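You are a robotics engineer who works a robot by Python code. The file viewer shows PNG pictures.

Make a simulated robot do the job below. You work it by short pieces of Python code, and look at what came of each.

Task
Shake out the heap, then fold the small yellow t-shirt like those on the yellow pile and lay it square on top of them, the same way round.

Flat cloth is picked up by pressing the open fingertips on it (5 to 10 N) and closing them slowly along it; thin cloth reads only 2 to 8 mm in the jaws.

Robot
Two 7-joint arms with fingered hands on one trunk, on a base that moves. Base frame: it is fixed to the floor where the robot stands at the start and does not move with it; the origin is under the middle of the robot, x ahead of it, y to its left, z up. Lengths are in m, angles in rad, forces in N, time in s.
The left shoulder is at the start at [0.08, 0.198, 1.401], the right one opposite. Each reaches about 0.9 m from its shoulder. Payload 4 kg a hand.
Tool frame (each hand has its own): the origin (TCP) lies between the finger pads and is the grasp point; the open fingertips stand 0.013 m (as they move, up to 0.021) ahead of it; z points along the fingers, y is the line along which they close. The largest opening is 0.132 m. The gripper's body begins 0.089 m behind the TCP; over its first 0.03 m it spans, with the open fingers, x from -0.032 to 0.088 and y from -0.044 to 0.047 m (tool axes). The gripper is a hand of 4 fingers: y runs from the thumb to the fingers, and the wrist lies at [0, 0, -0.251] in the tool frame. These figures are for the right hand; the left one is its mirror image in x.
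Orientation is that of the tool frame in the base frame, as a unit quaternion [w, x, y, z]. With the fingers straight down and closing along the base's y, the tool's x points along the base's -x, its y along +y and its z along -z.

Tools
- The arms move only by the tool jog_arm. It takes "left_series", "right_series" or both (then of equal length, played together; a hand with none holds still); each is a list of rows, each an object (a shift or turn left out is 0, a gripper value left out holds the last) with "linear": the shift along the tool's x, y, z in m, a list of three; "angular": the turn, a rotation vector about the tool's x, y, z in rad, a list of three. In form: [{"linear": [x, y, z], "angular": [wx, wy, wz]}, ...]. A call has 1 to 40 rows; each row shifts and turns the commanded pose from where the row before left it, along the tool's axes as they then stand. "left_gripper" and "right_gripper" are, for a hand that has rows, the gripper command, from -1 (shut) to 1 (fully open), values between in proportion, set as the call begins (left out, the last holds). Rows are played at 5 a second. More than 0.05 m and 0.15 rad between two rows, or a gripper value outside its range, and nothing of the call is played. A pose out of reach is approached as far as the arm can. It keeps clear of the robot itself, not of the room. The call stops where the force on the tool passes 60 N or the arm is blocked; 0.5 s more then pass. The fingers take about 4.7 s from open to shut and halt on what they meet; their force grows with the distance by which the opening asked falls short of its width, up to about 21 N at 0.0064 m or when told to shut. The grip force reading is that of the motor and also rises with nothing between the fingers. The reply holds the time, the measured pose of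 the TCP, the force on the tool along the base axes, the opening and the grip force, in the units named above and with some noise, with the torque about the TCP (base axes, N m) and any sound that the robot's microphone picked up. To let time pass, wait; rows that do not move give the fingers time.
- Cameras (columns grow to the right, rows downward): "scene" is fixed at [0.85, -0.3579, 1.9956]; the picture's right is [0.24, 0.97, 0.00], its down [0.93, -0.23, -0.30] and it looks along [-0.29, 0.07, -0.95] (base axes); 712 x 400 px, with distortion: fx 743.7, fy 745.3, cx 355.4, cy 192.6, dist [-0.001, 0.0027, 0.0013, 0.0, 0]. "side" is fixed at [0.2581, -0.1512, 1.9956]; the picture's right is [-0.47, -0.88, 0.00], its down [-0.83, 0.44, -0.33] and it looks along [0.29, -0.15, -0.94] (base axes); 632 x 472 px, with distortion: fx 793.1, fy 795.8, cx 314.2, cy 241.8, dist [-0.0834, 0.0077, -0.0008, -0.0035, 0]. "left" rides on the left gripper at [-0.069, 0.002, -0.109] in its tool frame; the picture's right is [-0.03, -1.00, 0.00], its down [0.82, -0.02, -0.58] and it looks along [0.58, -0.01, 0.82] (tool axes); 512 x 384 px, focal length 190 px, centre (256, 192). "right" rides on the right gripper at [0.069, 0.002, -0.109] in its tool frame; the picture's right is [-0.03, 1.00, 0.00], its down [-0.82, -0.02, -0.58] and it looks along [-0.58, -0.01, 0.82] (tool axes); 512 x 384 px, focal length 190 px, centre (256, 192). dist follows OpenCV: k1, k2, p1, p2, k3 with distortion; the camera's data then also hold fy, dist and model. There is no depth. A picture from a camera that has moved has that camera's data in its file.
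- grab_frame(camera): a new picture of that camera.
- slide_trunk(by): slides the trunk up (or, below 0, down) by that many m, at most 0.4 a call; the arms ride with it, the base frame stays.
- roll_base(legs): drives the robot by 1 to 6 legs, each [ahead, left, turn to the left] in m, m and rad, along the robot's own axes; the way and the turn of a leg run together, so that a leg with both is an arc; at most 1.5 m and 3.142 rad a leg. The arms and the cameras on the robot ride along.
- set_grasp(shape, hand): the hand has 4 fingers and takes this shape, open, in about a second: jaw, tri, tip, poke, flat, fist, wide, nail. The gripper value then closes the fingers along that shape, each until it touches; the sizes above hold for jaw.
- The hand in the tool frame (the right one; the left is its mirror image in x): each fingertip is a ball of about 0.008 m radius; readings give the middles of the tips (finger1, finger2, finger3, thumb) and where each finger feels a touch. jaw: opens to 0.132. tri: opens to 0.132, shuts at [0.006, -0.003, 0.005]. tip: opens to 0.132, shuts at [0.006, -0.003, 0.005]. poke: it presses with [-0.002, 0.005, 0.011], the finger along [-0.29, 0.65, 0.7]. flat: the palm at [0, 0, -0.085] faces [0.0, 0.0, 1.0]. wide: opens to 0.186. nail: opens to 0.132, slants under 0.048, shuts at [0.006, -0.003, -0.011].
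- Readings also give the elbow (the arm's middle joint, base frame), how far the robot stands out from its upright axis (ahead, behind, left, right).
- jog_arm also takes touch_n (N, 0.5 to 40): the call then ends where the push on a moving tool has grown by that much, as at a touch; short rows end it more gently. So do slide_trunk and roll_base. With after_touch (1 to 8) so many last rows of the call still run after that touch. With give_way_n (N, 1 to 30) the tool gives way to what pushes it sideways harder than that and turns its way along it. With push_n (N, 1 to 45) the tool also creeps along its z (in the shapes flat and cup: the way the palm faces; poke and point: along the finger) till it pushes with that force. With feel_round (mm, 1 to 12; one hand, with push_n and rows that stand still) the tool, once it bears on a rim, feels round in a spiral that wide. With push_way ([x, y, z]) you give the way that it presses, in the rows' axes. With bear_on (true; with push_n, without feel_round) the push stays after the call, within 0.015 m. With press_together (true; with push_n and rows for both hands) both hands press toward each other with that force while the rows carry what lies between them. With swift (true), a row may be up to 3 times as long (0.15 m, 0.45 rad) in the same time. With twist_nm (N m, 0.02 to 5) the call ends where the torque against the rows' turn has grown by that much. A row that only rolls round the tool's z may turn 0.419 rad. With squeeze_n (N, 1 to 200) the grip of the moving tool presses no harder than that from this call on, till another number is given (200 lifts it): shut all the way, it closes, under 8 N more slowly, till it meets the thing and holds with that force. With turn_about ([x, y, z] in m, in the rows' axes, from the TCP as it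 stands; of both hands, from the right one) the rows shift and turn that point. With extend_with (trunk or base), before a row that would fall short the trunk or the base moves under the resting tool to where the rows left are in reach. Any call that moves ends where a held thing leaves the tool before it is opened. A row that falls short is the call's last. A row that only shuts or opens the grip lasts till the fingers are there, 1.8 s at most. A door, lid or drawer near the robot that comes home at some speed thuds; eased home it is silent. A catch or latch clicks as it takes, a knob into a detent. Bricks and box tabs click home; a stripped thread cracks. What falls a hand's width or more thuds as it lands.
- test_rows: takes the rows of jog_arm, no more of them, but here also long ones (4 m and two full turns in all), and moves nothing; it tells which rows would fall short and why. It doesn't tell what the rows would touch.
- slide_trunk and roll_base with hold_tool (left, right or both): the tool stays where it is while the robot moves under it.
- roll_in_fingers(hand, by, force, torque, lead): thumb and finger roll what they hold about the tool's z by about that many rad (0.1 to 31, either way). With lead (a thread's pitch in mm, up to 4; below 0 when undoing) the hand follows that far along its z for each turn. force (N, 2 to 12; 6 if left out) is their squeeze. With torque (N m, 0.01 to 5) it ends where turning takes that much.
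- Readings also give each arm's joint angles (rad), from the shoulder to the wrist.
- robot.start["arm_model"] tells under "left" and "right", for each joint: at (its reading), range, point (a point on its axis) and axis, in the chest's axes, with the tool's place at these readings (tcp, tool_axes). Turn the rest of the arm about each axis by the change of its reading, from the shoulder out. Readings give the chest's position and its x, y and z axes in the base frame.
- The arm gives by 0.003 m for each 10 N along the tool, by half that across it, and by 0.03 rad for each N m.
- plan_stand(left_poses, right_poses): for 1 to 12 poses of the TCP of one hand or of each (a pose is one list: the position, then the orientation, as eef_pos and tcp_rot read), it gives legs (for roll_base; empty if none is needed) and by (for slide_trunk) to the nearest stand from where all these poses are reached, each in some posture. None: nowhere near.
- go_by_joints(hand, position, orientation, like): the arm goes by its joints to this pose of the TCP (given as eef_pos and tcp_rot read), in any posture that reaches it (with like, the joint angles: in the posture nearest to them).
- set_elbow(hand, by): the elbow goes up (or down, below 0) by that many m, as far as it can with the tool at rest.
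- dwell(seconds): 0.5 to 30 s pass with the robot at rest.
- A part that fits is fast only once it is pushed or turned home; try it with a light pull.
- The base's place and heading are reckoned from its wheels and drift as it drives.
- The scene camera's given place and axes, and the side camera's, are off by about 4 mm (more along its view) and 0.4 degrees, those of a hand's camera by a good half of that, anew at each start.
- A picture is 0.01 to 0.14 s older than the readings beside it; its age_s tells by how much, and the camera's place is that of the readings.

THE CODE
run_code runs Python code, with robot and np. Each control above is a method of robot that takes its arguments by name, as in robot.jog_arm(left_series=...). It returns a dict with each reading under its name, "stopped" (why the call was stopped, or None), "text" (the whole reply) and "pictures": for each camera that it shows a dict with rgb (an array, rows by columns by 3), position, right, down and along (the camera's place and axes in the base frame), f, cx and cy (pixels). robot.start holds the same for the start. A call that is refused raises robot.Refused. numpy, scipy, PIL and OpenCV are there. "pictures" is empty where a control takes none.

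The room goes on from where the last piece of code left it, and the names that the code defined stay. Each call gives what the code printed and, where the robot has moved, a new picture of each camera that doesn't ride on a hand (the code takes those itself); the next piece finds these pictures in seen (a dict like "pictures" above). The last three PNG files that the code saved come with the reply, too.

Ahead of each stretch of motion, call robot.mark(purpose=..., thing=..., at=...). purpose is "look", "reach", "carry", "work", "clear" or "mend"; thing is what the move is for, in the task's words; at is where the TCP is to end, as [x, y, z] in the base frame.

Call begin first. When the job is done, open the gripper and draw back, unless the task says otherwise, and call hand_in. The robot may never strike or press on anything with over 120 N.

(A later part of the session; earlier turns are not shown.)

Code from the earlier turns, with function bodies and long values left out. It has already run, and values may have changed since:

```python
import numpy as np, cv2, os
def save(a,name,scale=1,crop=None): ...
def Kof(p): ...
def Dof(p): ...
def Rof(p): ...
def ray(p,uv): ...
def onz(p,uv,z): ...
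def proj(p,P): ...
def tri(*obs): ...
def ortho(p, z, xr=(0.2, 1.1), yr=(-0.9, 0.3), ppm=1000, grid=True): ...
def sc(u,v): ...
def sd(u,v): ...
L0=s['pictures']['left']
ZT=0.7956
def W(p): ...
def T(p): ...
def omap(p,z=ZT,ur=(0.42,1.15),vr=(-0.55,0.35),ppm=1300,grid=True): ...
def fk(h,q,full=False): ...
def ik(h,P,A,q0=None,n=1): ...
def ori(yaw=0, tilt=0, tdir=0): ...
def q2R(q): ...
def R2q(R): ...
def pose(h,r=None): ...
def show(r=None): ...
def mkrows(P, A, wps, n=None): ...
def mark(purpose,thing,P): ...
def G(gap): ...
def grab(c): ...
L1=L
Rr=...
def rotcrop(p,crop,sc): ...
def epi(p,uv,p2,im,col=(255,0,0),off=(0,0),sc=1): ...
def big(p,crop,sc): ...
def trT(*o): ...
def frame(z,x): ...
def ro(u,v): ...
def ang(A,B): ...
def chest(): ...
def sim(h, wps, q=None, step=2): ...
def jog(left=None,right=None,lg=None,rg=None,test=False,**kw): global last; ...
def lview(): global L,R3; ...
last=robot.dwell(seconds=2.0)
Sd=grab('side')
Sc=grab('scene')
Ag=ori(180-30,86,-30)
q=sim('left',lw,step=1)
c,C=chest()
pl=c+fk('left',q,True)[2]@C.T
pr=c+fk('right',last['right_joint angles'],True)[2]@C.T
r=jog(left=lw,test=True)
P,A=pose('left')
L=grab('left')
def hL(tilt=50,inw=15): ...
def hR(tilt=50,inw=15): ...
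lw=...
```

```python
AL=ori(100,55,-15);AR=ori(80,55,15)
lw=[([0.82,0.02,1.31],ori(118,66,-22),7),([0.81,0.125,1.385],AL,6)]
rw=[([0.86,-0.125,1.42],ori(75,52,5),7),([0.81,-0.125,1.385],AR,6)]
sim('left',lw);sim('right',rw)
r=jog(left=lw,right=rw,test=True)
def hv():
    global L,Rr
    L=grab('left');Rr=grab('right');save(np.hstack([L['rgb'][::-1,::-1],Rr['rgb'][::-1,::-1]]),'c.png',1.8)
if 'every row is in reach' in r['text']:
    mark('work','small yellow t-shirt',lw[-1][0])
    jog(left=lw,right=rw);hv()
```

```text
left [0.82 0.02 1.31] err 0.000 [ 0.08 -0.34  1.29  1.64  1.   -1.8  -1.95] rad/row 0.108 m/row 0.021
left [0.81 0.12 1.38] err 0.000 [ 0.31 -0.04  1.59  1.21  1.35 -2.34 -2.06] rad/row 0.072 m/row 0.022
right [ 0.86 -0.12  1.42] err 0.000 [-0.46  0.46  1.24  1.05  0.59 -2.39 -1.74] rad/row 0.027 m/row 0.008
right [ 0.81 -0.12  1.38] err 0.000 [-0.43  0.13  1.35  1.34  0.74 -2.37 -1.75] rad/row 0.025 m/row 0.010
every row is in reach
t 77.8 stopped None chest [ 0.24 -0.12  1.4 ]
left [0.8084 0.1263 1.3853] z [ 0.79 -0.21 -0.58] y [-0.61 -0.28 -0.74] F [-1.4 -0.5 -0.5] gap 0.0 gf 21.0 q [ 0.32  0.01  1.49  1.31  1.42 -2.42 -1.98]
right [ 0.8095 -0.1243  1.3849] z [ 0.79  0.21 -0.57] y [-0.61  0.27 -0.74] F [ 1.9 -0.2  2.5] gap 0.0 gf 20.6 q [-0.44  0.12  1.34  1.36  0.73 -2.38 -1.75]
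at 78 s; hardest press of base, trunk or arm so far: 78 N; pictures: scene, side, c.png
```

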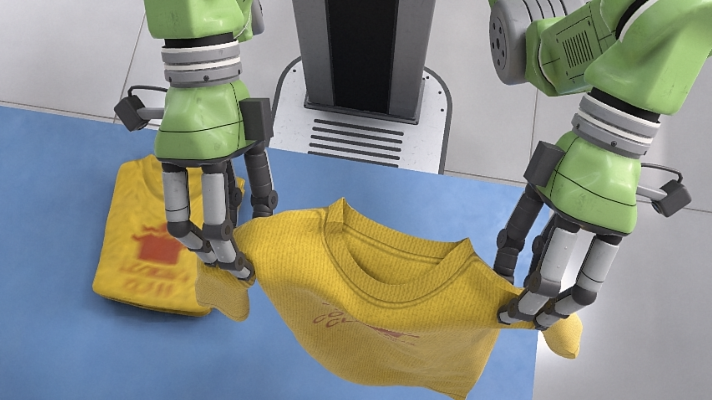

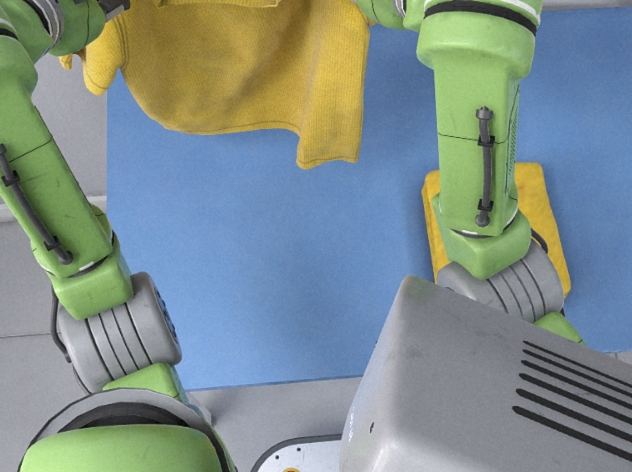

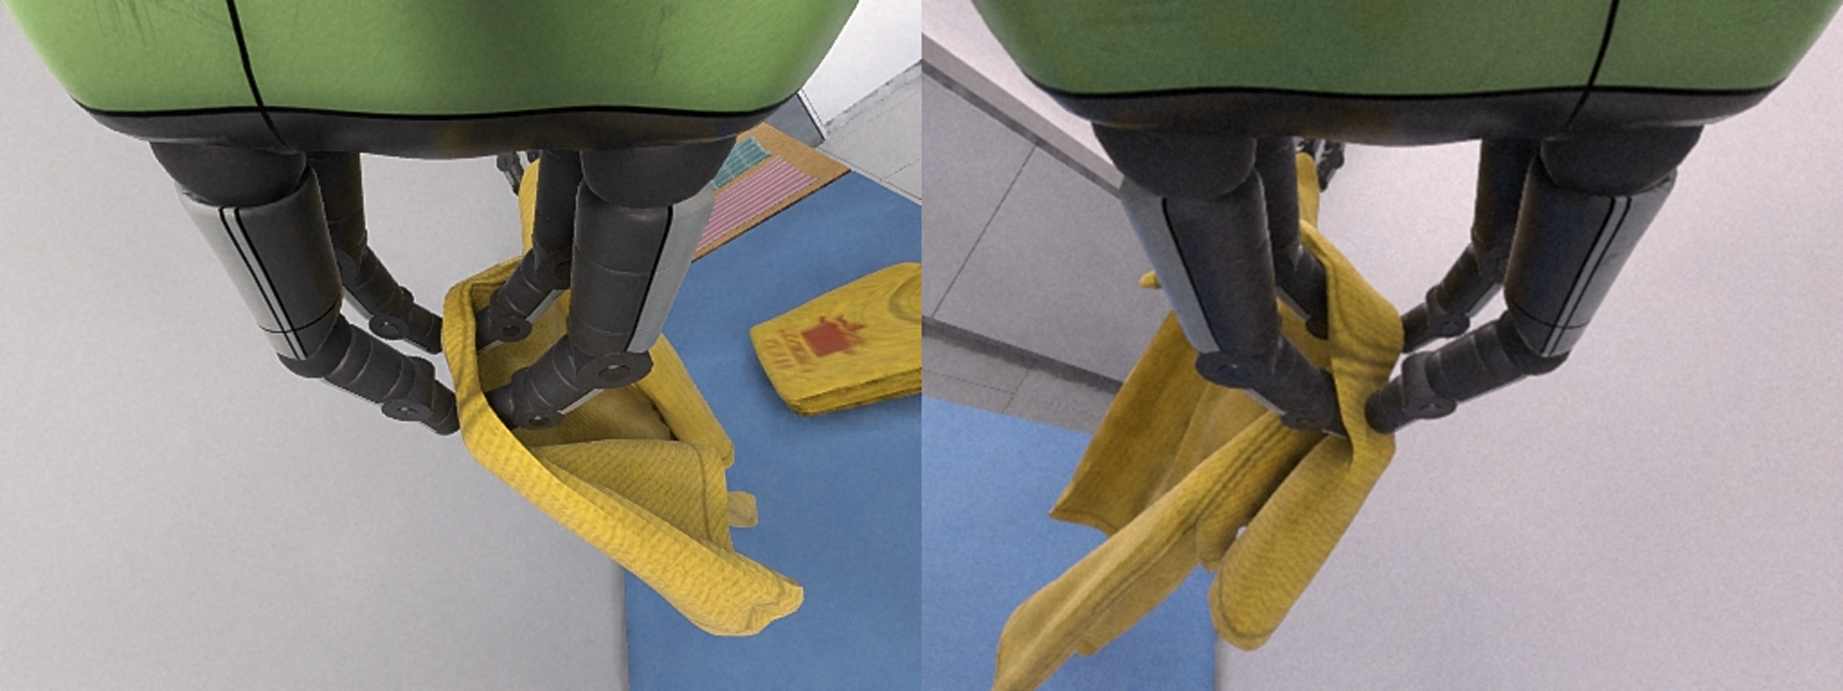

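```python
Sc=seen['scene'];Sd=seen['side']
def ro18(u,v): return (511-(u-.4)/1.8,383-(v-.4)/1.8)
a=big(Rr,(330,0,512,200),4.5);b=big(L,(50,0,230,200),4.5)
for uv,col in(((299,167),(255,0,0)),((358,162),(0,255,0)),((165,128),(0,0,255)),((297,132),(255,0,255))):
    epi(Sd,uv,Rr,a,col,(330,0),4.5);epi(Sd,uv,L,b,col,(50,0),4.5)
    print(uv,[T(onz(Sd,uv,z)).round(3) for z in(0.85,0.9,0.95)])
save(np.hstack([b[::-1,::-1],a[::-1,::-1]]),'a.png');save(big(Sd,(50,0,390,190),4),'b.png')
print(trT((Sd,(299,167)),(Rr,ro18(1000-921.6,688))),trT((Sd,(165,128)),(Rr,ro18(1050-921.6,517))),trT((Sd,(358,162)),(L,ro18(757,520))))
```

```text
(299, 167) [array([ 0.823, -0.058,  0.85 ]), array([ 0.8  , -0.057,  0.9  ]), array([ 0.777, -0.057,  0.95 ])]
(358, 162) [array([ 0.824, -0.152,  0.85 ]), array([ 0.801, -0.147,  0.9  ]), array([ 0.778, -0.142,  0.95 ])]
(165, 128) [array([0.91 , 0.152, 0.85 ]), array([0.883, 0.144, 0.9  ]), array([0.856, 0.135, 0.95 ])]
(297, 132) [array([ 0.884, -0.06 ,  0.85 ]), array([ 0.859, -0.059,  0.9  ]), array([ 0.833, -0.058,  0.95 ])]
(array([ 0.882, -0.055,  0.738]), 0.009) (array([0.882, 0.129, 0.837]), 0.0378) (array([ 0.927, -0.177,  0.659]), 0.0151)
at 78 s; hardest press of base, trunk or arm so far: 78 N; pictures: a.png, b.png
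```

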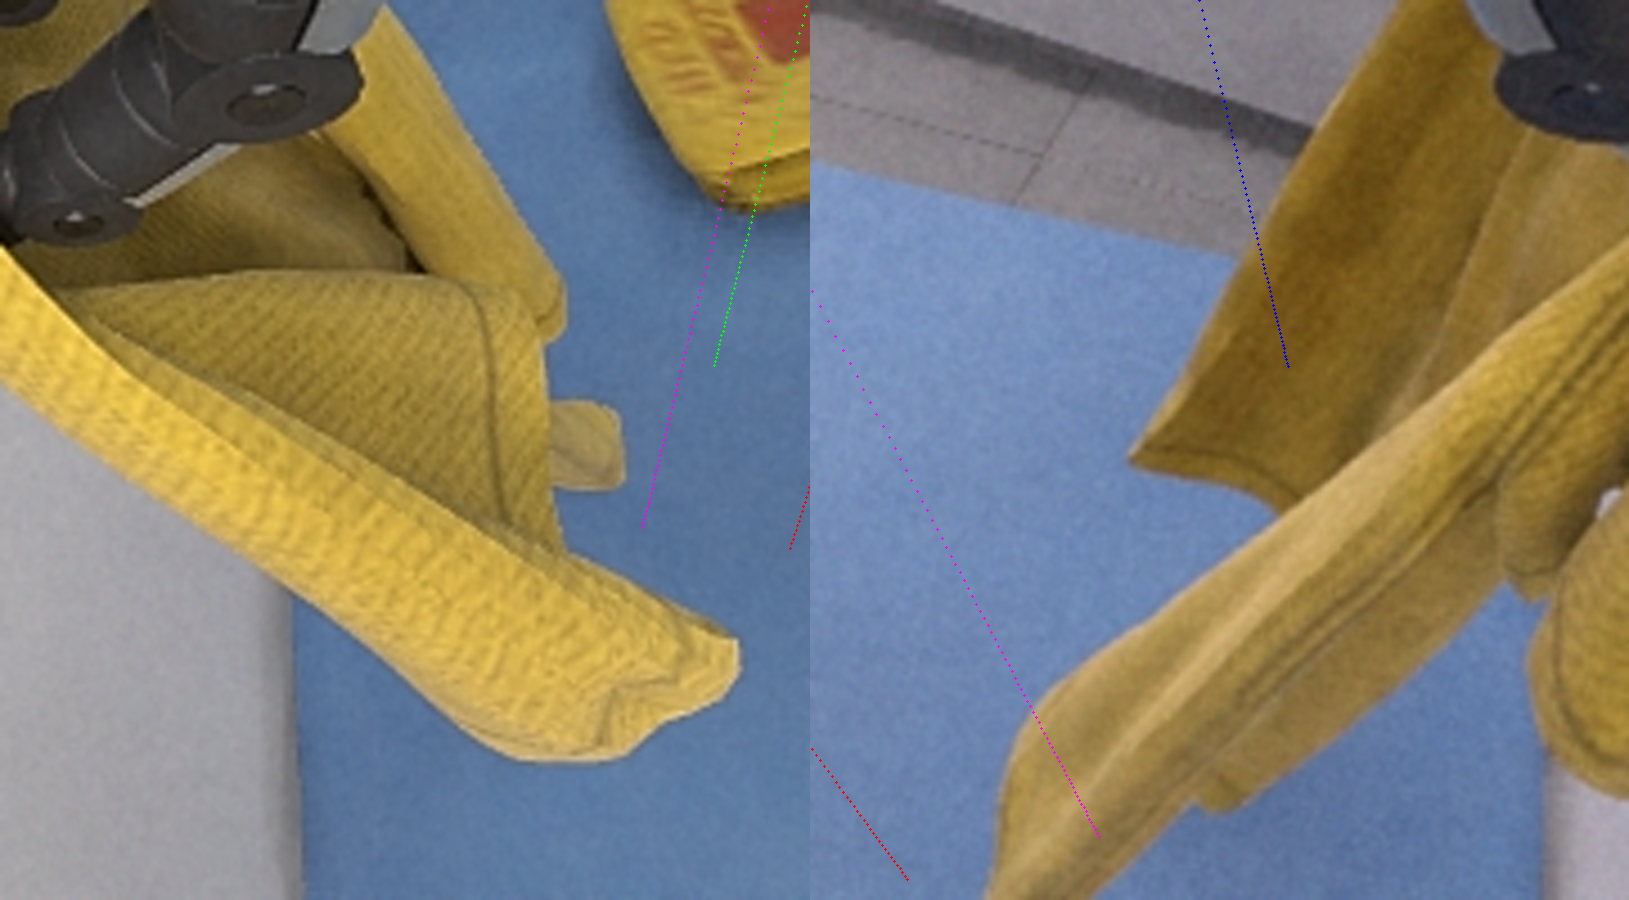

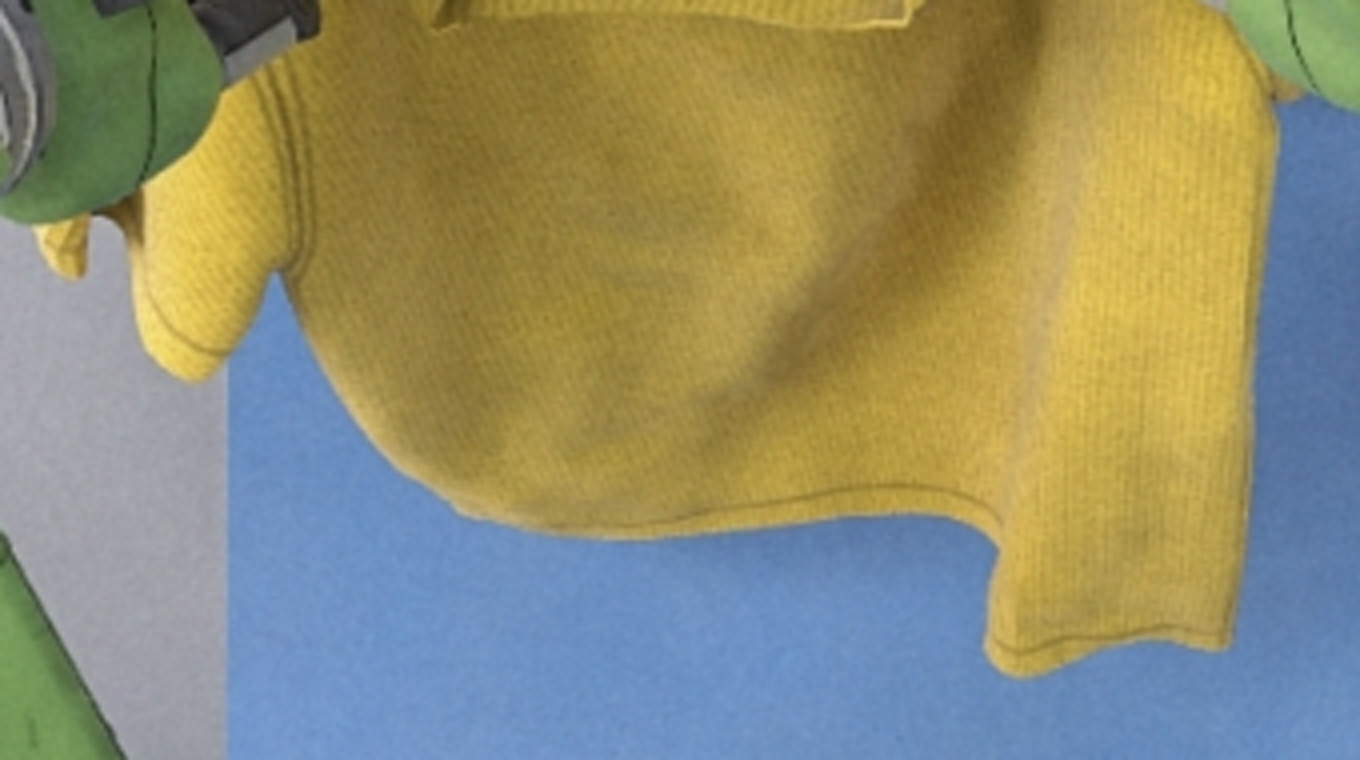

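```python
print('base',[T(onz(seen['scene'],uv,z)).round(3) for z in(0.2,0.3) for uv in[(451,110),(272,110)]])
def sh(v,A):
    w=[];hi=[0.82,v,1.39];lo=[0.76,v,1.31]
    for i in range(3): w+=[(lo,A,1),(lo,A,1),(hi,A,1),(hi,A,1)]
    return w+[(hi,A,2)]
lw=sh(0.13,AL);rw=sh(-0.13,AR)
sim('left',lw[:3]);sim('right',rw[:3])
r=jog(left=lw,right=rw,test=True)
if 'every row is in reach' in r['text']:
    mark('work','heap',lw[-1][0])
    jog(left=lw,right=rw,swift=True);hv()
```

```text
base [array([0.107, 0.125, 0.2  ]), array([ 0.182, -0.338,  0.2  ]), array([0.153, 0.118, 0.3  ]), array([ 0.224, -0.319,  0.3  ])]
left [0.76 0.13 1.31] err 0.000 [ 0.39 -0.3   1.35  1.69  1.42 -2.35 -2.08] rad/row 0.005 m/row 0.090
left [0.76 0.13 1.31] err 0.000 [ 0.39 -0.3   1.35  1.69  1.42 -2.35 -2.08] rad/row 0.000 m/row 0.000
left [0.82 0.13 1.39] err 0.000 [ 0.32  0.1   1.41  1.29  1.43 -2.42 -1.97] rad/row 0.000 m/row 0.100
right [ 0.76 -0.13  1.31] err 0.000 [-0.49 -0.19  1.24  1.72  0.64 -2.3  -1.78] rad/row 0.005 m/row 0.090
right [ 0.76 -0.13  1.31] err 0.000 [-0.49 -0.19  1.24  1.72  0.64 -2.3  -1.78] rad/row 0.000 m/row 0.000
right [ 0.82 -0.13  1.39] err 0.000 [-0.4   0.18  1.3   1.35  0.77 -2.38 -1.76] rad/row 0.000 m/row 0.100
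every row is in reach
t 85.4 stopped None chest [ 0.241 -0.12   1.396]
left [0.8201 0.129  1.3892] z [ 0.79 -0.21 -0.57] y [-0.61 -0.27 -0.75] F [-1.7 -0.5 -1.4] gap 0.0 gf 21.1 q [ 0.33  0.05  1.5   1.23  1.4  -2.38 -2.02]
right [ 0.8196 -0.1303  1.3896] z [ 0.79  0.22 -0.58] y [-0.62  0.27 -0.74] F [1.6 0.5 1.2] gap 0.0 gf 21.0 q [-0.41  0.14  1.4   1.27  0.75 -2.35 -1.78]
at 86 s; hardest press of base, trunk or arm so far: 78 N; pictures: scene, side, c.png
```

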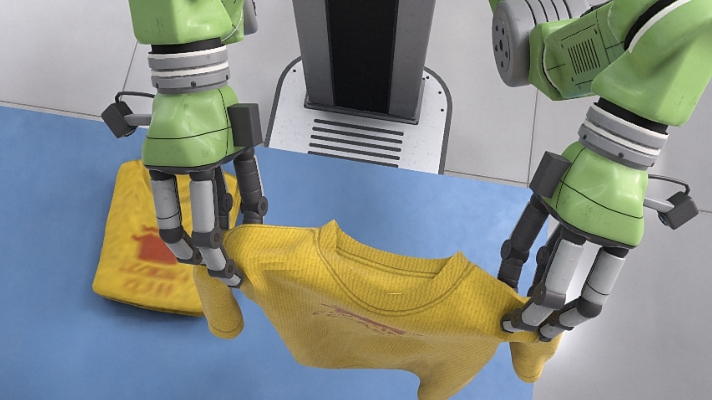

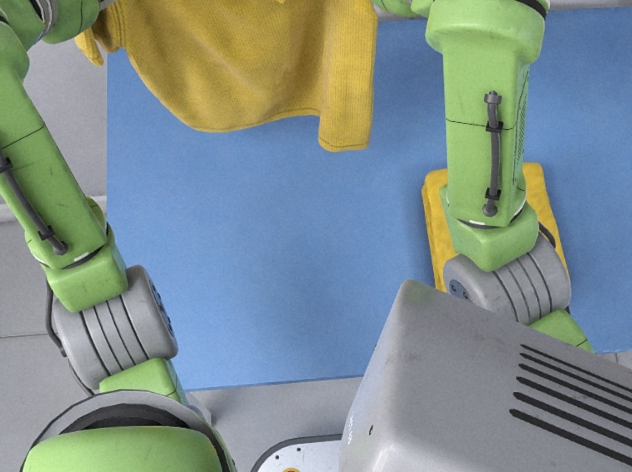

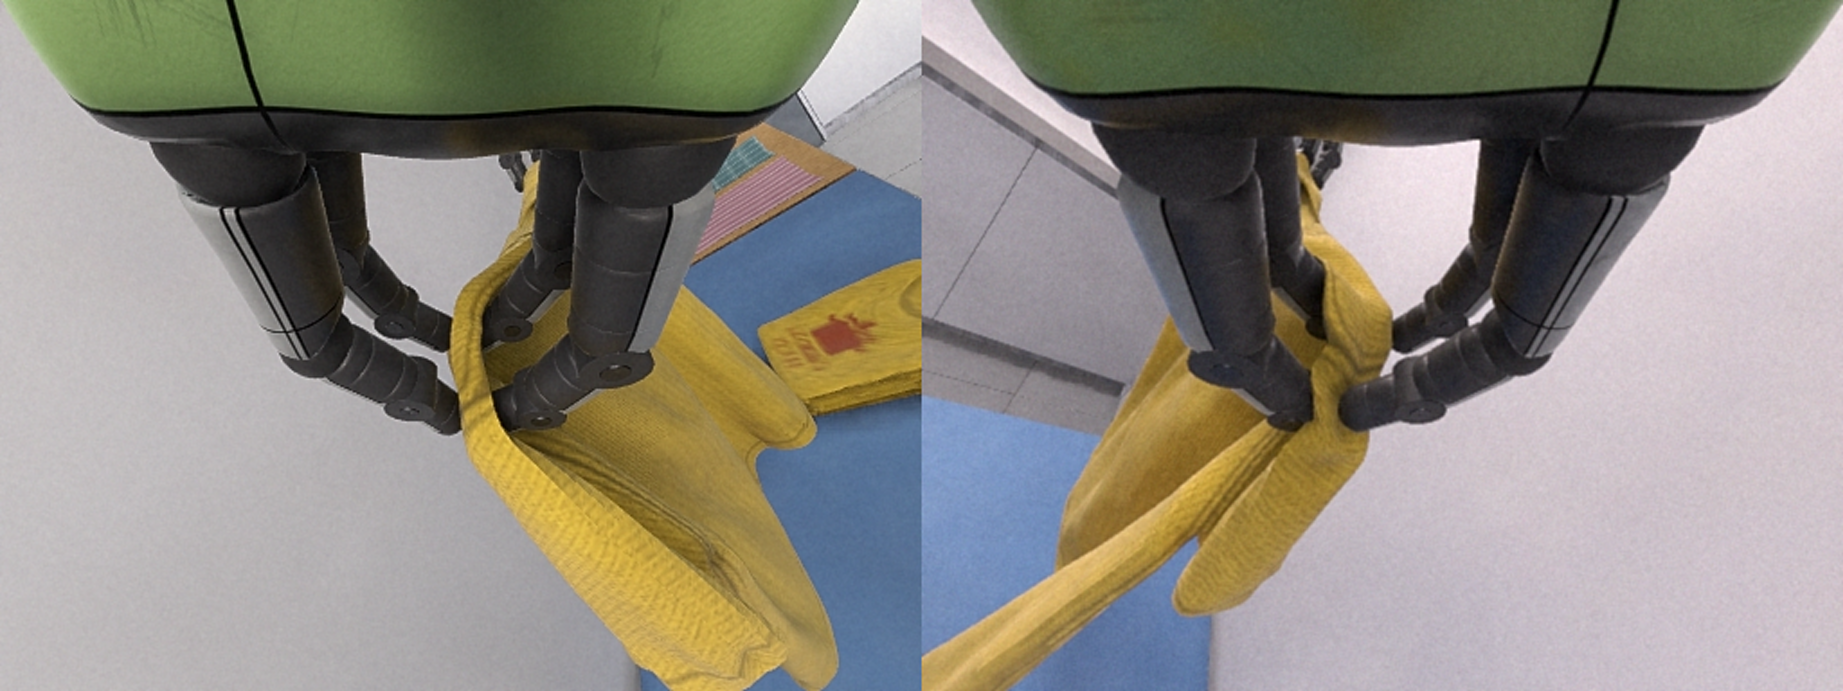

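```python
save(np.hstack([omap(L0,0,(-1.2,0.5),(-1.0,0.8),450),omap(L1,0,(-1.2,0.5),(-1.0,0.8),450)]),'a.png')
def simc(h,cU,cz,P,A,q):
    e,q=ik(h,np.array(P)-[cU,-0.12,cz],A,q);return e,q
for h,sg in(('left',1),('right',-1)):
    q=np.array(last[h+'_joint angles'])
    for cU,cz,U,z,tilt in((-0.12,1.40,0.46,1.39,55),(-0.12,1.4,0.45,1.1,50),(-0.12,1.4,0.55,0.97,35),(-0.12,1.30,0.55,0.90,20),(0.35,1.30,1.0,0.86,10),(0.35,1.28,1.0,0.82,0),(0.37,1.25,1.0,0.82,-10)):
        A=ori(90+sg*10*tilt/55,tilt,-sg*15);e,q=simc(h,cU,cz,[U,sg*0.13,z],A,q);print(h,cU,cz,U,z,tilt,round(e,3),q.round(2))
```

```text
left -0.12 1.4 0.46 1.39 55 0.0 [ 0.33  0.05  1.49  1.24  1.39 -2.38 -2.03]
left -0.12 1.4 0.45 1.1 50 0.0 [ 0.32 -0.42  0.95  1.63  0.95 -1.68 -2.69]
left -0.12 1.4 0.55 0.97 35 0.0 [ 0.19  0.1   0.63  1.09  0.71 -1.52 -2.79]
left -0.12 1.3 0.55 0.9 20 0.0 [ 0.14  0.31  0.69  0.87  0.73 -1.88 -2.6 ]
left 0.35 1.3 1.0 0.86 10 0.0 [ 0.12  0.4   0.61  0.74  0.69 -1.94 -2.59]
left 0.35 1.28 1.0 0.82 0 0.0 [ 0.09  0.66  0.41  0.52  0.63 -1.95 -2.6 ]
left 0.37 1.25 1.0 0.82 -10 0.0 [ 0.07  0.81  0.39  0.36  0.68 -2.14 -2.5 ]
right -0.12 1.4 0.46 1.39 55 0.0 [-0.41  0.14  1.37  1.28  0.73 -2.32 -1.79]
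right -0.12 1.4 0.45 1.1 50 0.0 [-0.42 -0.35  0.91  1.61  0.33 -1.55 -2.13]
right -0.12 1.4 0.55 0.97 35 0.0 [-0.32  0.17  0.59  1.04  0.37 -1.42 -2.3 ]
right -0.12 1.3 0.55 0.9 20 0.0 [-0.31  0.41  0.62  0.79  0.54 -1.79 -2.21]
right 0.35 1.3 1.0 0.86 10 0.0 [-0.32  0.54  0.52  0.63  0.57 -1.84 -2.21]
right 0.35 1.28 1.0 0.82 0 0.0 [-0.31  0.94  0.16  0.38  0.55 -1.78 -2.28]
right 0.37 1.25 1.0 0.82 -10 0.004 [-0.32  1.28 -0.2   0.33  0.63 -1.91 -2.24]
at 86 s; hardest press of base, trunk or arm so far: 78 N; pictures: a.png
```

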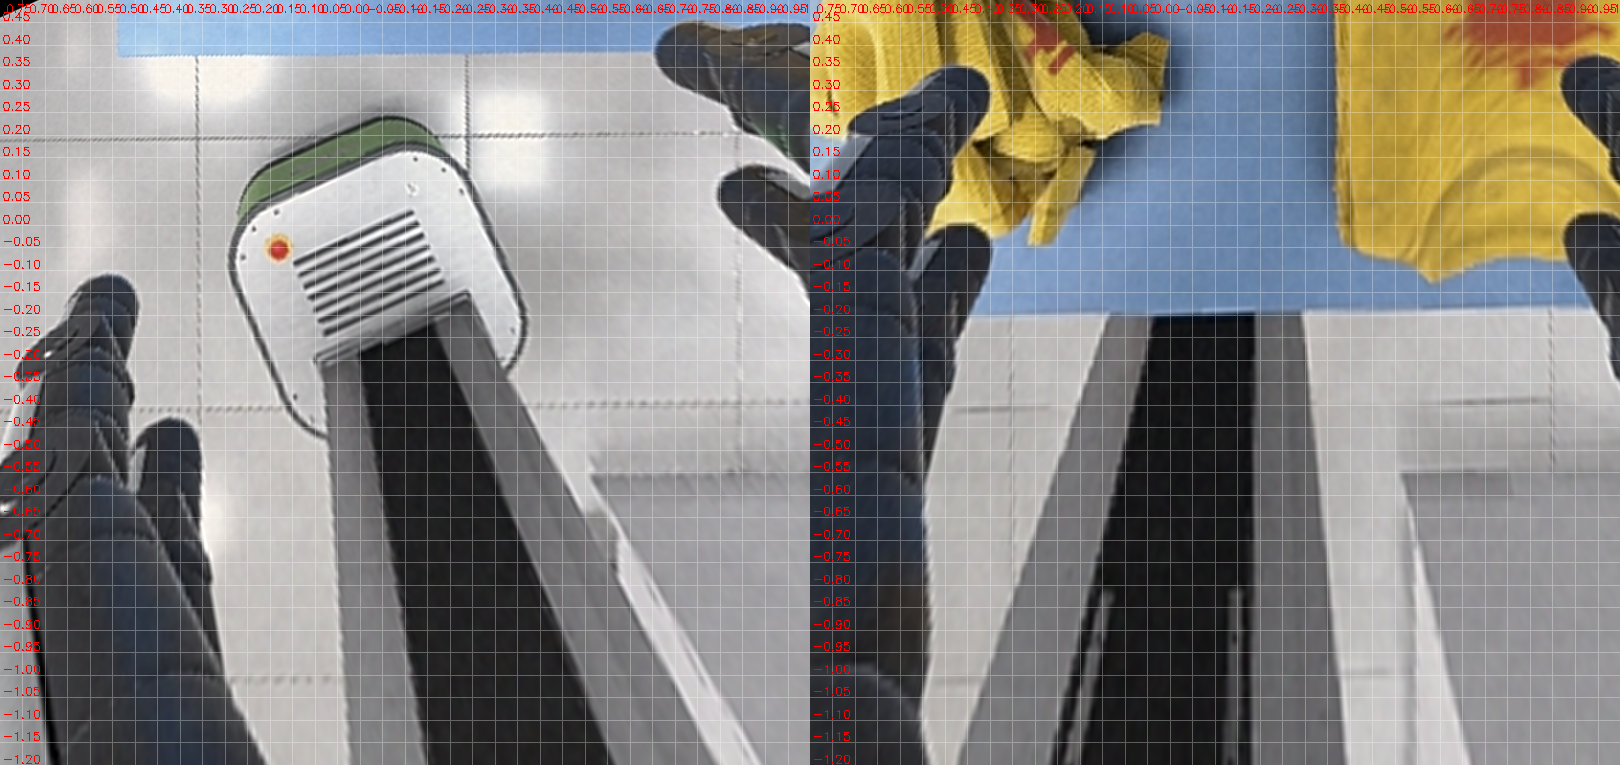

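```python
def rep():
    show()
    for l in last['text'].split('\n'):
        if ':' not in l or 'sound' in l or 'touch' in l: print('  !',l)
mark('carry','small yellow t-shirt',[0.45,0.13,1.2])
last=robot.roll_base(legs=[[-0.33,0,0]]);rep()
def HL(t): return ori(90+10*t/55,t,-15)
def HR(t): return ori(90-10*t/55,t,15)
lw=[([0.445,0.13,1.31],HL(48),4),([0.44,0.13,1.17],HL(35),5)]
rw=[([0.445,-0.13,1.31],HR(48),4),([0.44,-0.13,1.17],HR(35),5)]
sim('left',lw);sim('right',rw)
r=jog(left=lw,right=rw,test=True)
```

```text
t 88.9 stopped None chest [-0.096 -0.123  1.396]
left [0.4832 0.1261 1.3908] z [ 0.79 -0.21 -0.57] y [-0.61 -0.27 -0.75] F [-1.  -1.1 -1.3] gap 0.0 gf 20.5 q [ 0.33  0.05  1.5   1.23  1.4  -2.38 -2.02]
right [ 0.4829 -0.1326  1.3911] z [ 0.79  0.22 -0.57] y [-0.61  0.27 -0.74] F [ 1.4 -0.9  1.5] gap 0.0 gf 21.0 q [-0.41  0.14  1.4   1.27  0.75 -2.35 -1.78]
left [0.44 0.13 1.31] err 0.000 [ 0.33 -0.21  1.5   1.4   1.42 -2.47 -2.04] rad/row 0.033 m/row 0.022
left [0.44 0.13 1.17] err 0.000 [ 0.27 -0.3   1.24  1.49  1.23 -2.41 -2.21] rad/row 0.046 m/row 0.028
right [ 0.44 -0.13  1.31] err 0.000 [-0.45 -0.11  1.4   1.42  0.75 -2.39 -1.73] rad/row 0.031 m/row 0.022
right [ 0.44 -0.13  1.17] err 0.000 [-0.44 -0.23  1.22  1.43  0.73 -2.29 -1.81] rad/row 0.046 m/row 0.028
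every row is in reach
at 89 s; hardest press of base, trunk or arm so far: 78 N; pictures: scene, side
```

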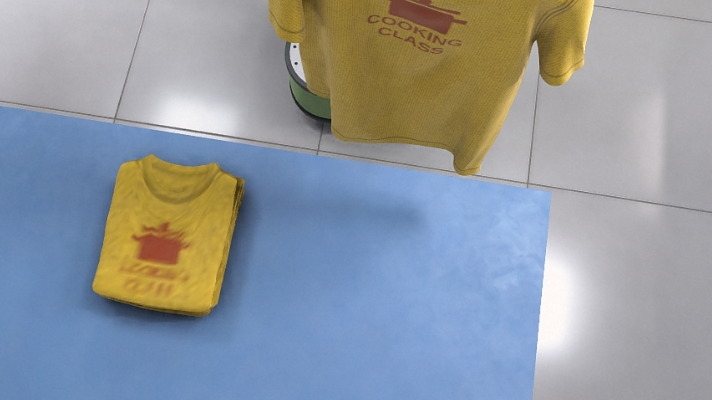

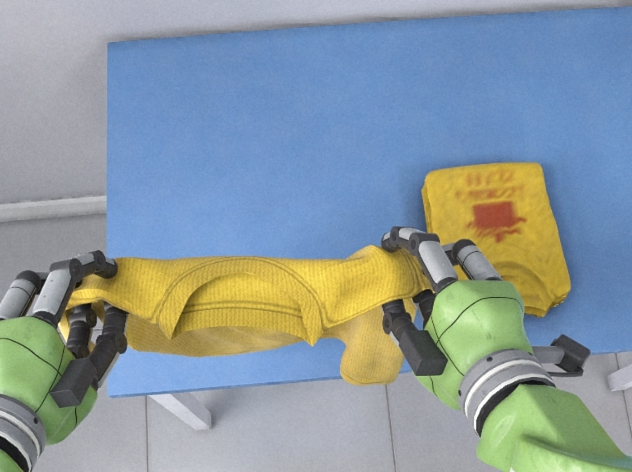

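```python
Sc=seen['scene'];Sd=seen['side']
for uv in((467,175),(335,138),(410,143)):print([T(onz(Sc,uv,z)).round(3) for z in(0.9,0.95)])
for uv in((370,384),(200,357)):print([T(onz(Sd,uv,z)).round(3) for z in(0.9,0.95)])
lw=[([0.415,0.13,1.32],HL(43),5),([0.41,0.13,1.28],HL(38),2),([0.41,0.13,1.15],HL(28),5)]
rw=[([0.415,-0.13,1.32],HR(43),5),([0.41,-0.13,1.28],HR(38),2),([0.41,-0.13,1.15],HR(28),5)]
sim('left',lw);sim('right',rw)
r=jog(left=lw,right=rw,test=True)
if 'every row is in reach' in r['text']:
    mark('carry','small yellow t-shirt',lw[-1][0])
    jog(left=lw,right=rw);hv()
```

```text
[array([0.53 , 0.115, 0.9  ]), array([0.548, 0.11 , 0.95 ])]
[array([ 0.502, -0.097,  0.9  ]), array([ 0.521, -0.093,  0.95 ])]
[array([0.491, 0.021, 0.9  ]), array([0.511, 0.02 , 0.95 ])]
[array([ 0.465, -0.13 ,  0.9  ]), array([ 0.458, -0.126,  0.95 ])]
[array([0.523, 0.103, 0.9  ]), array([0.513, 0.096, 0.95 ])]
left [0.42 0.13 1.32] err 0.000 [ 0.34 -0.26  1.66  1.32  1.63 -2.74 -1.82] rad/row 0.044 m/row 0.020
left [0.41 0.13 1.28] err 0.000 [ 0.31 -0.32  1.62  1.34  1.6  -2.78 -1.84] rad/row 0.044 m/row 0.020
left [0.41 0.13 1.15] err 0.000 [ 0.25 -0.31  1.22  1.54  1.38 -2.67 -2.03] rad/row 0.035 m/row 0.026
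right [ 0.42 -0.13  1.32] err 0.000 [-0.49 -0.18  1.61  1.28  0.87 -2.57 -1.59] rad/row 0.042 m/row 0.020
right [ 0.41 -0.13  1.28] err 0.000 [-0.48 -0.24  1.59  1.27  0.9  -2.58 -1.59] rad/row 0.044 m/row 0.020
right [ 0.41 -0.13  1.15] err 0.000 [-0.46 -0.31  1.34  1.34  0.82 -2.41 -1.72] rad/row 0.035 m/row 0.026
every row is in reach
t 94.8 stopped None chest [-0.094 -0.123  1.392]
left [0.4132 0.1302 1.1484] z [ 0.45 -0.12 -0.88] y [-0.89 -0.12 -0.44] F [-1.1 -1.3 -1.1] gap 0.0 gf 21.1 q [ 0.26 -0.41  1.38  1.42  1.28 -2.54 -2.15]
right [ 0.4139 -0.1299  1.148 ] z [ 0.45  0.13 -0.89] y [-0.89  0.12 -0.43] F [ 0.8 -1.5 -0.9] gap 0.0 gf 20.8 q [-0.46 -0.34  1.4   1.28  0.8  -2.38 -1.74]
at 95 s; hardest press of base, trunk or arm so far: 78 N; pictures: scene, side, c.png
```

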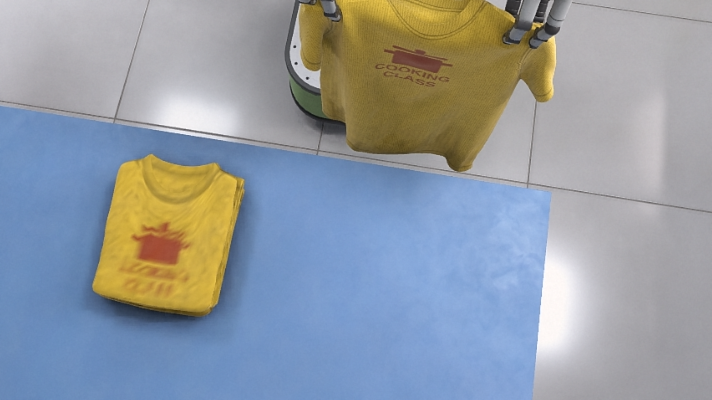

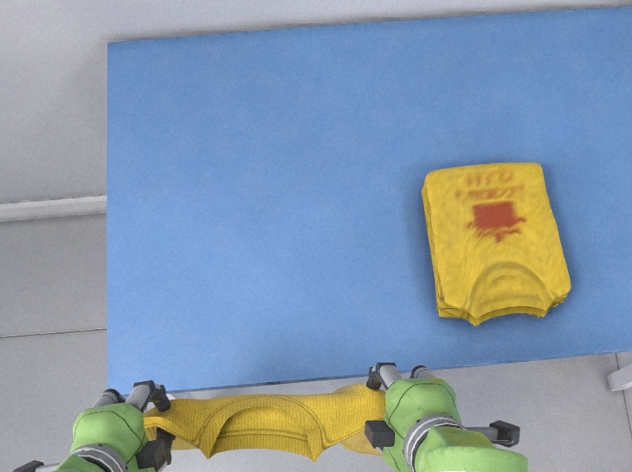

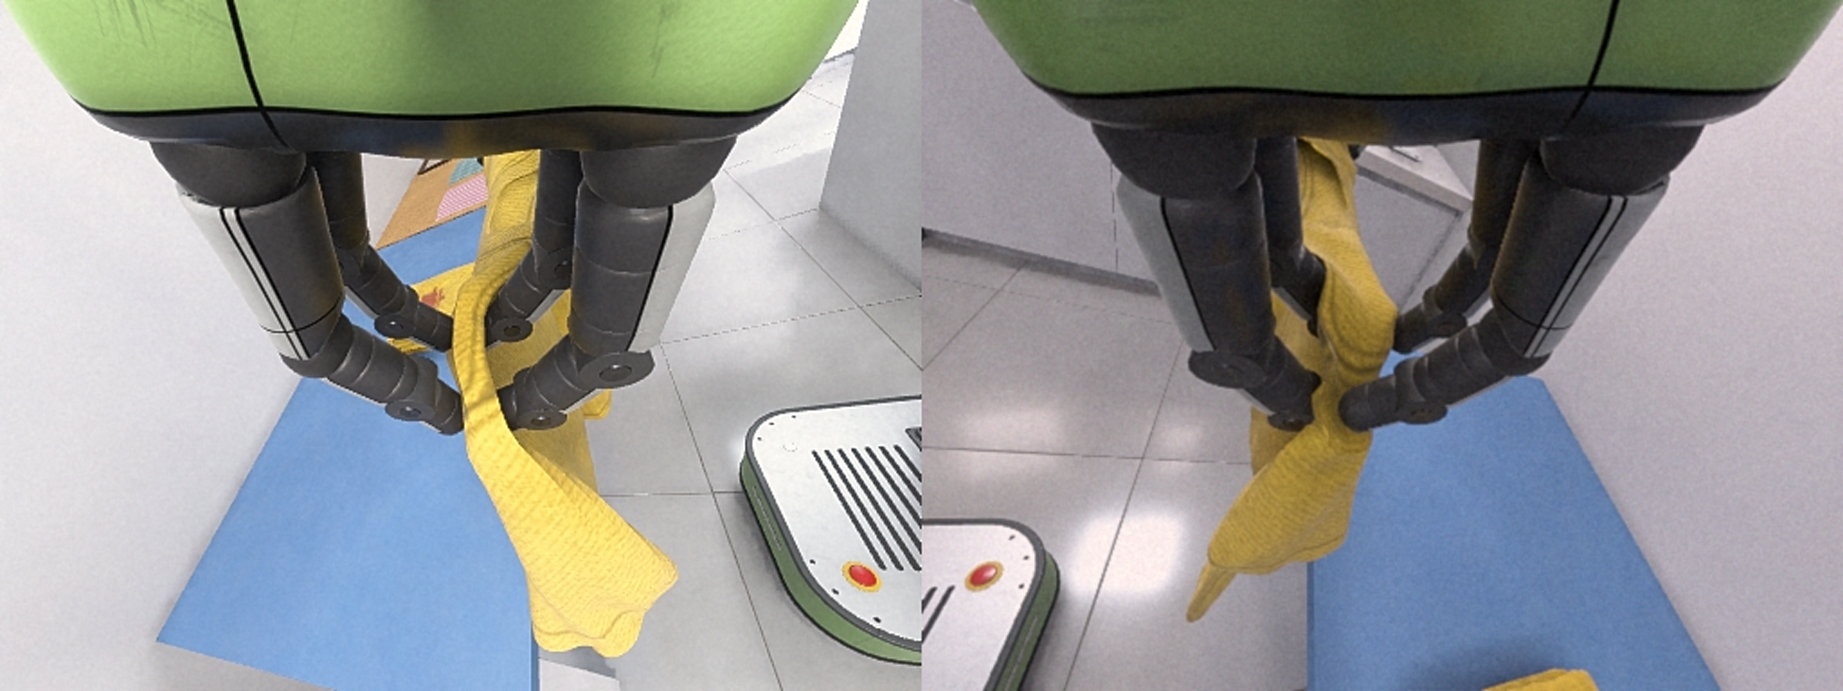

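```python
mark('carry','small yellow t-shirt',[0.86,0.13,0.95])
last=robot.slide_trunk(by=-0.12);rep()
lw=[([0.455,0.13,0.95],HL(12),5)];rw=[([0.455,-0.13,0.95],HR(12),5)]
sim('left',lw);sim('right',rw)
r=jog(left=lw,right=rw,test=True)
if 'every row is in reach' in r['text']:
    jog(left=lw,right=rw)
    last=robot.roll_base(legs=[[0.20,0,0]]);rep();hv()
```

```text
t 97.6 stopped None chest [-0.094 -0.123  1.278]
left [0.4128 0.1304 1.0294] z [ 0.45 -0.12 -0.88] y [-0.89 -0.12 -0.44] F [-0.5  0.4  0.6] gap 0.0 gf 21.0 q [ 0.26 -0.39  1.34  1.45  1.28 -2.55 -2.14]
right [ 0.4131 -0.1297  1.0293] z [ 0.45  0.12 -0.89] y [-0.89  0.12 -0.44] F [ 1.  -1.2  2. ] gap 0.0 gf 21.1 q [-0.46 -0.27  1.27  1.39  0.85 -2.45 -1.69]
left [0.46 0.13 0.95] err 0.000 [ 0.15 -0.06  1.11  1.11  1.13 -2.57 -2.18] rad/row 0.056 m/row 0.018
right [ 0.46 -0.13  0.95] err 0.000 [-0.39  0.05  1.06  1.    0.92 -2.45 -1.77] rad/row 0.056 m/row 0.018
every row is in reach
t 99.8 stopped None chest [-0.093 -0.123  1.278]
left [0.4571 0.1302 0.9485] z [ 0.2  -0.06 -0.98] y [-0.98 -0.04 -0.2 ] F [-0.1 -0.  -0.4] gap 0.0 gf 20.8 q [ 0.16 -0.07  1.12  1.1   1.13 -2.56 -2.2 ]
right [ 0.4566 -0.13    0.9493] z [ 0.21  0.05 -0.98] y [-0.98  0.04 -0.21] F [ 0.5 -0.7 -0.3] gap 0.0 gf 20.8 q [-0.39  0.03  1.09  1.    0.9  -2.44 -1.78]
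t 101.6 stopped None chest [ 0.113 -0.122  1.278]
left [0.6601 0.1309 0.9472] z [ 0.2  -0.06 -0.98] y [-0.98 -0.04 -0.2 ] F [-1.2 -0.2 -1. ] gap 0.0 gf 21.0 q [ 0.16 -0.08  1.13  1.11  1.13 -2.56 -2.2 ]
right [ 0.6585 -0.1296  0.9482] z [ 0.2   0.05 -0.98] y [-0.98  0.04 -0.2 ] F [ 0.  -1.1  0.4] gap 0.0 gf 21.1 q [-0.4   0.02  1.1   0.99  0.91 -2.45 -1.77]
at 102 s; hardest press of base, trunk or arm so far: 78 N; pictures: scene, side, c.png
```

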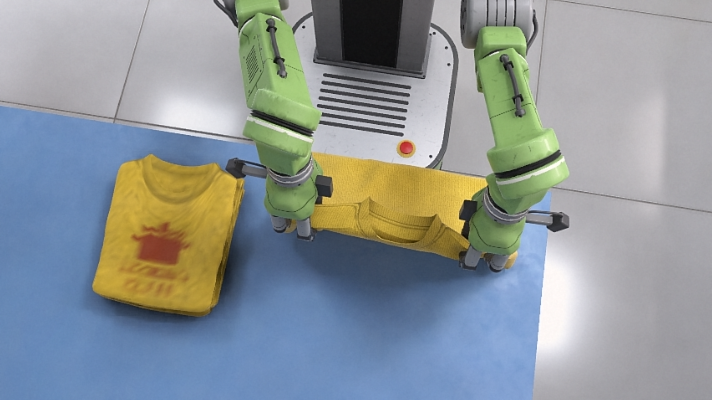

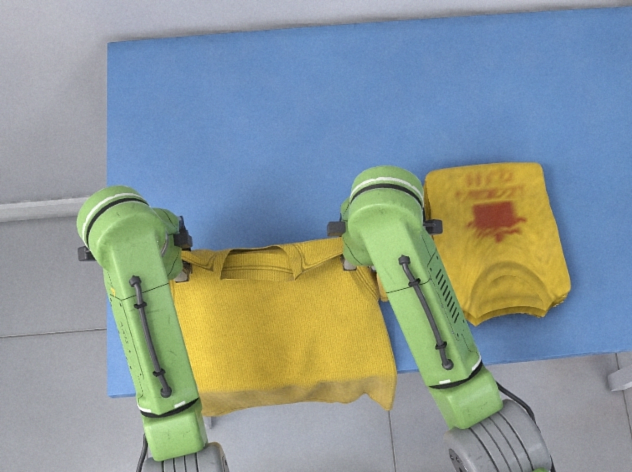

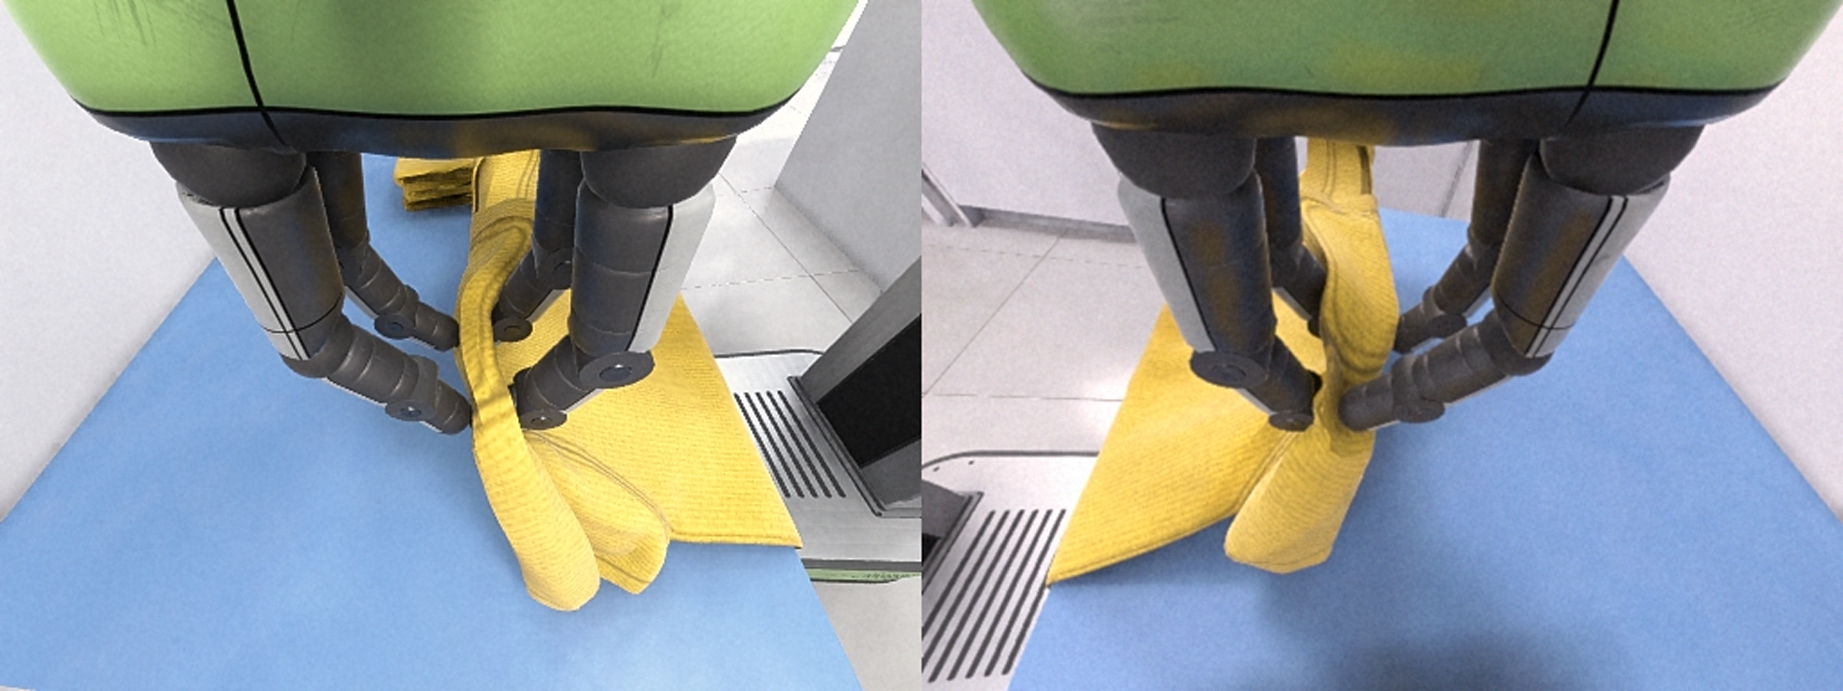

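```python
last=robot.roll_base(legs=[[0.21,0,0]]);rep();hv()
save(np.hstack([omap(grab(c),ZT+0.003,(0.42,1.15),(-0.32,0.32),1200) for c in('scene','side')]),'a.png')
```

```text
t 106.1 stopped None chest [ 0.323 -0.12   1.278]
left [0.8725 0.1337 0.9483] z [ 0.2  -0.06 -0.98] y [-0.98 -0.04 -0.2 ] F [-0.9  0.6  0.2] gap 0.0 gf 21.1 q [ 0.16 -0.07  1.12  1.1   1.12 -2.56 -2.2 ]
right [ 0.8716 -0.1267  0.9496] z [ 0.2   0.05 -0.98] y [-0.98  0.04 -0.2 ] F [ 0.1 -1.  -0.9] gap 0.0 gf 21.2 q [-0.39  0.03  1.09  0.99  0.91 -2.44 -1.77]
at 108 s; hardest press of base, trunk or arm so far: 78 N; pictures: scene, side, c.png, a.png
```

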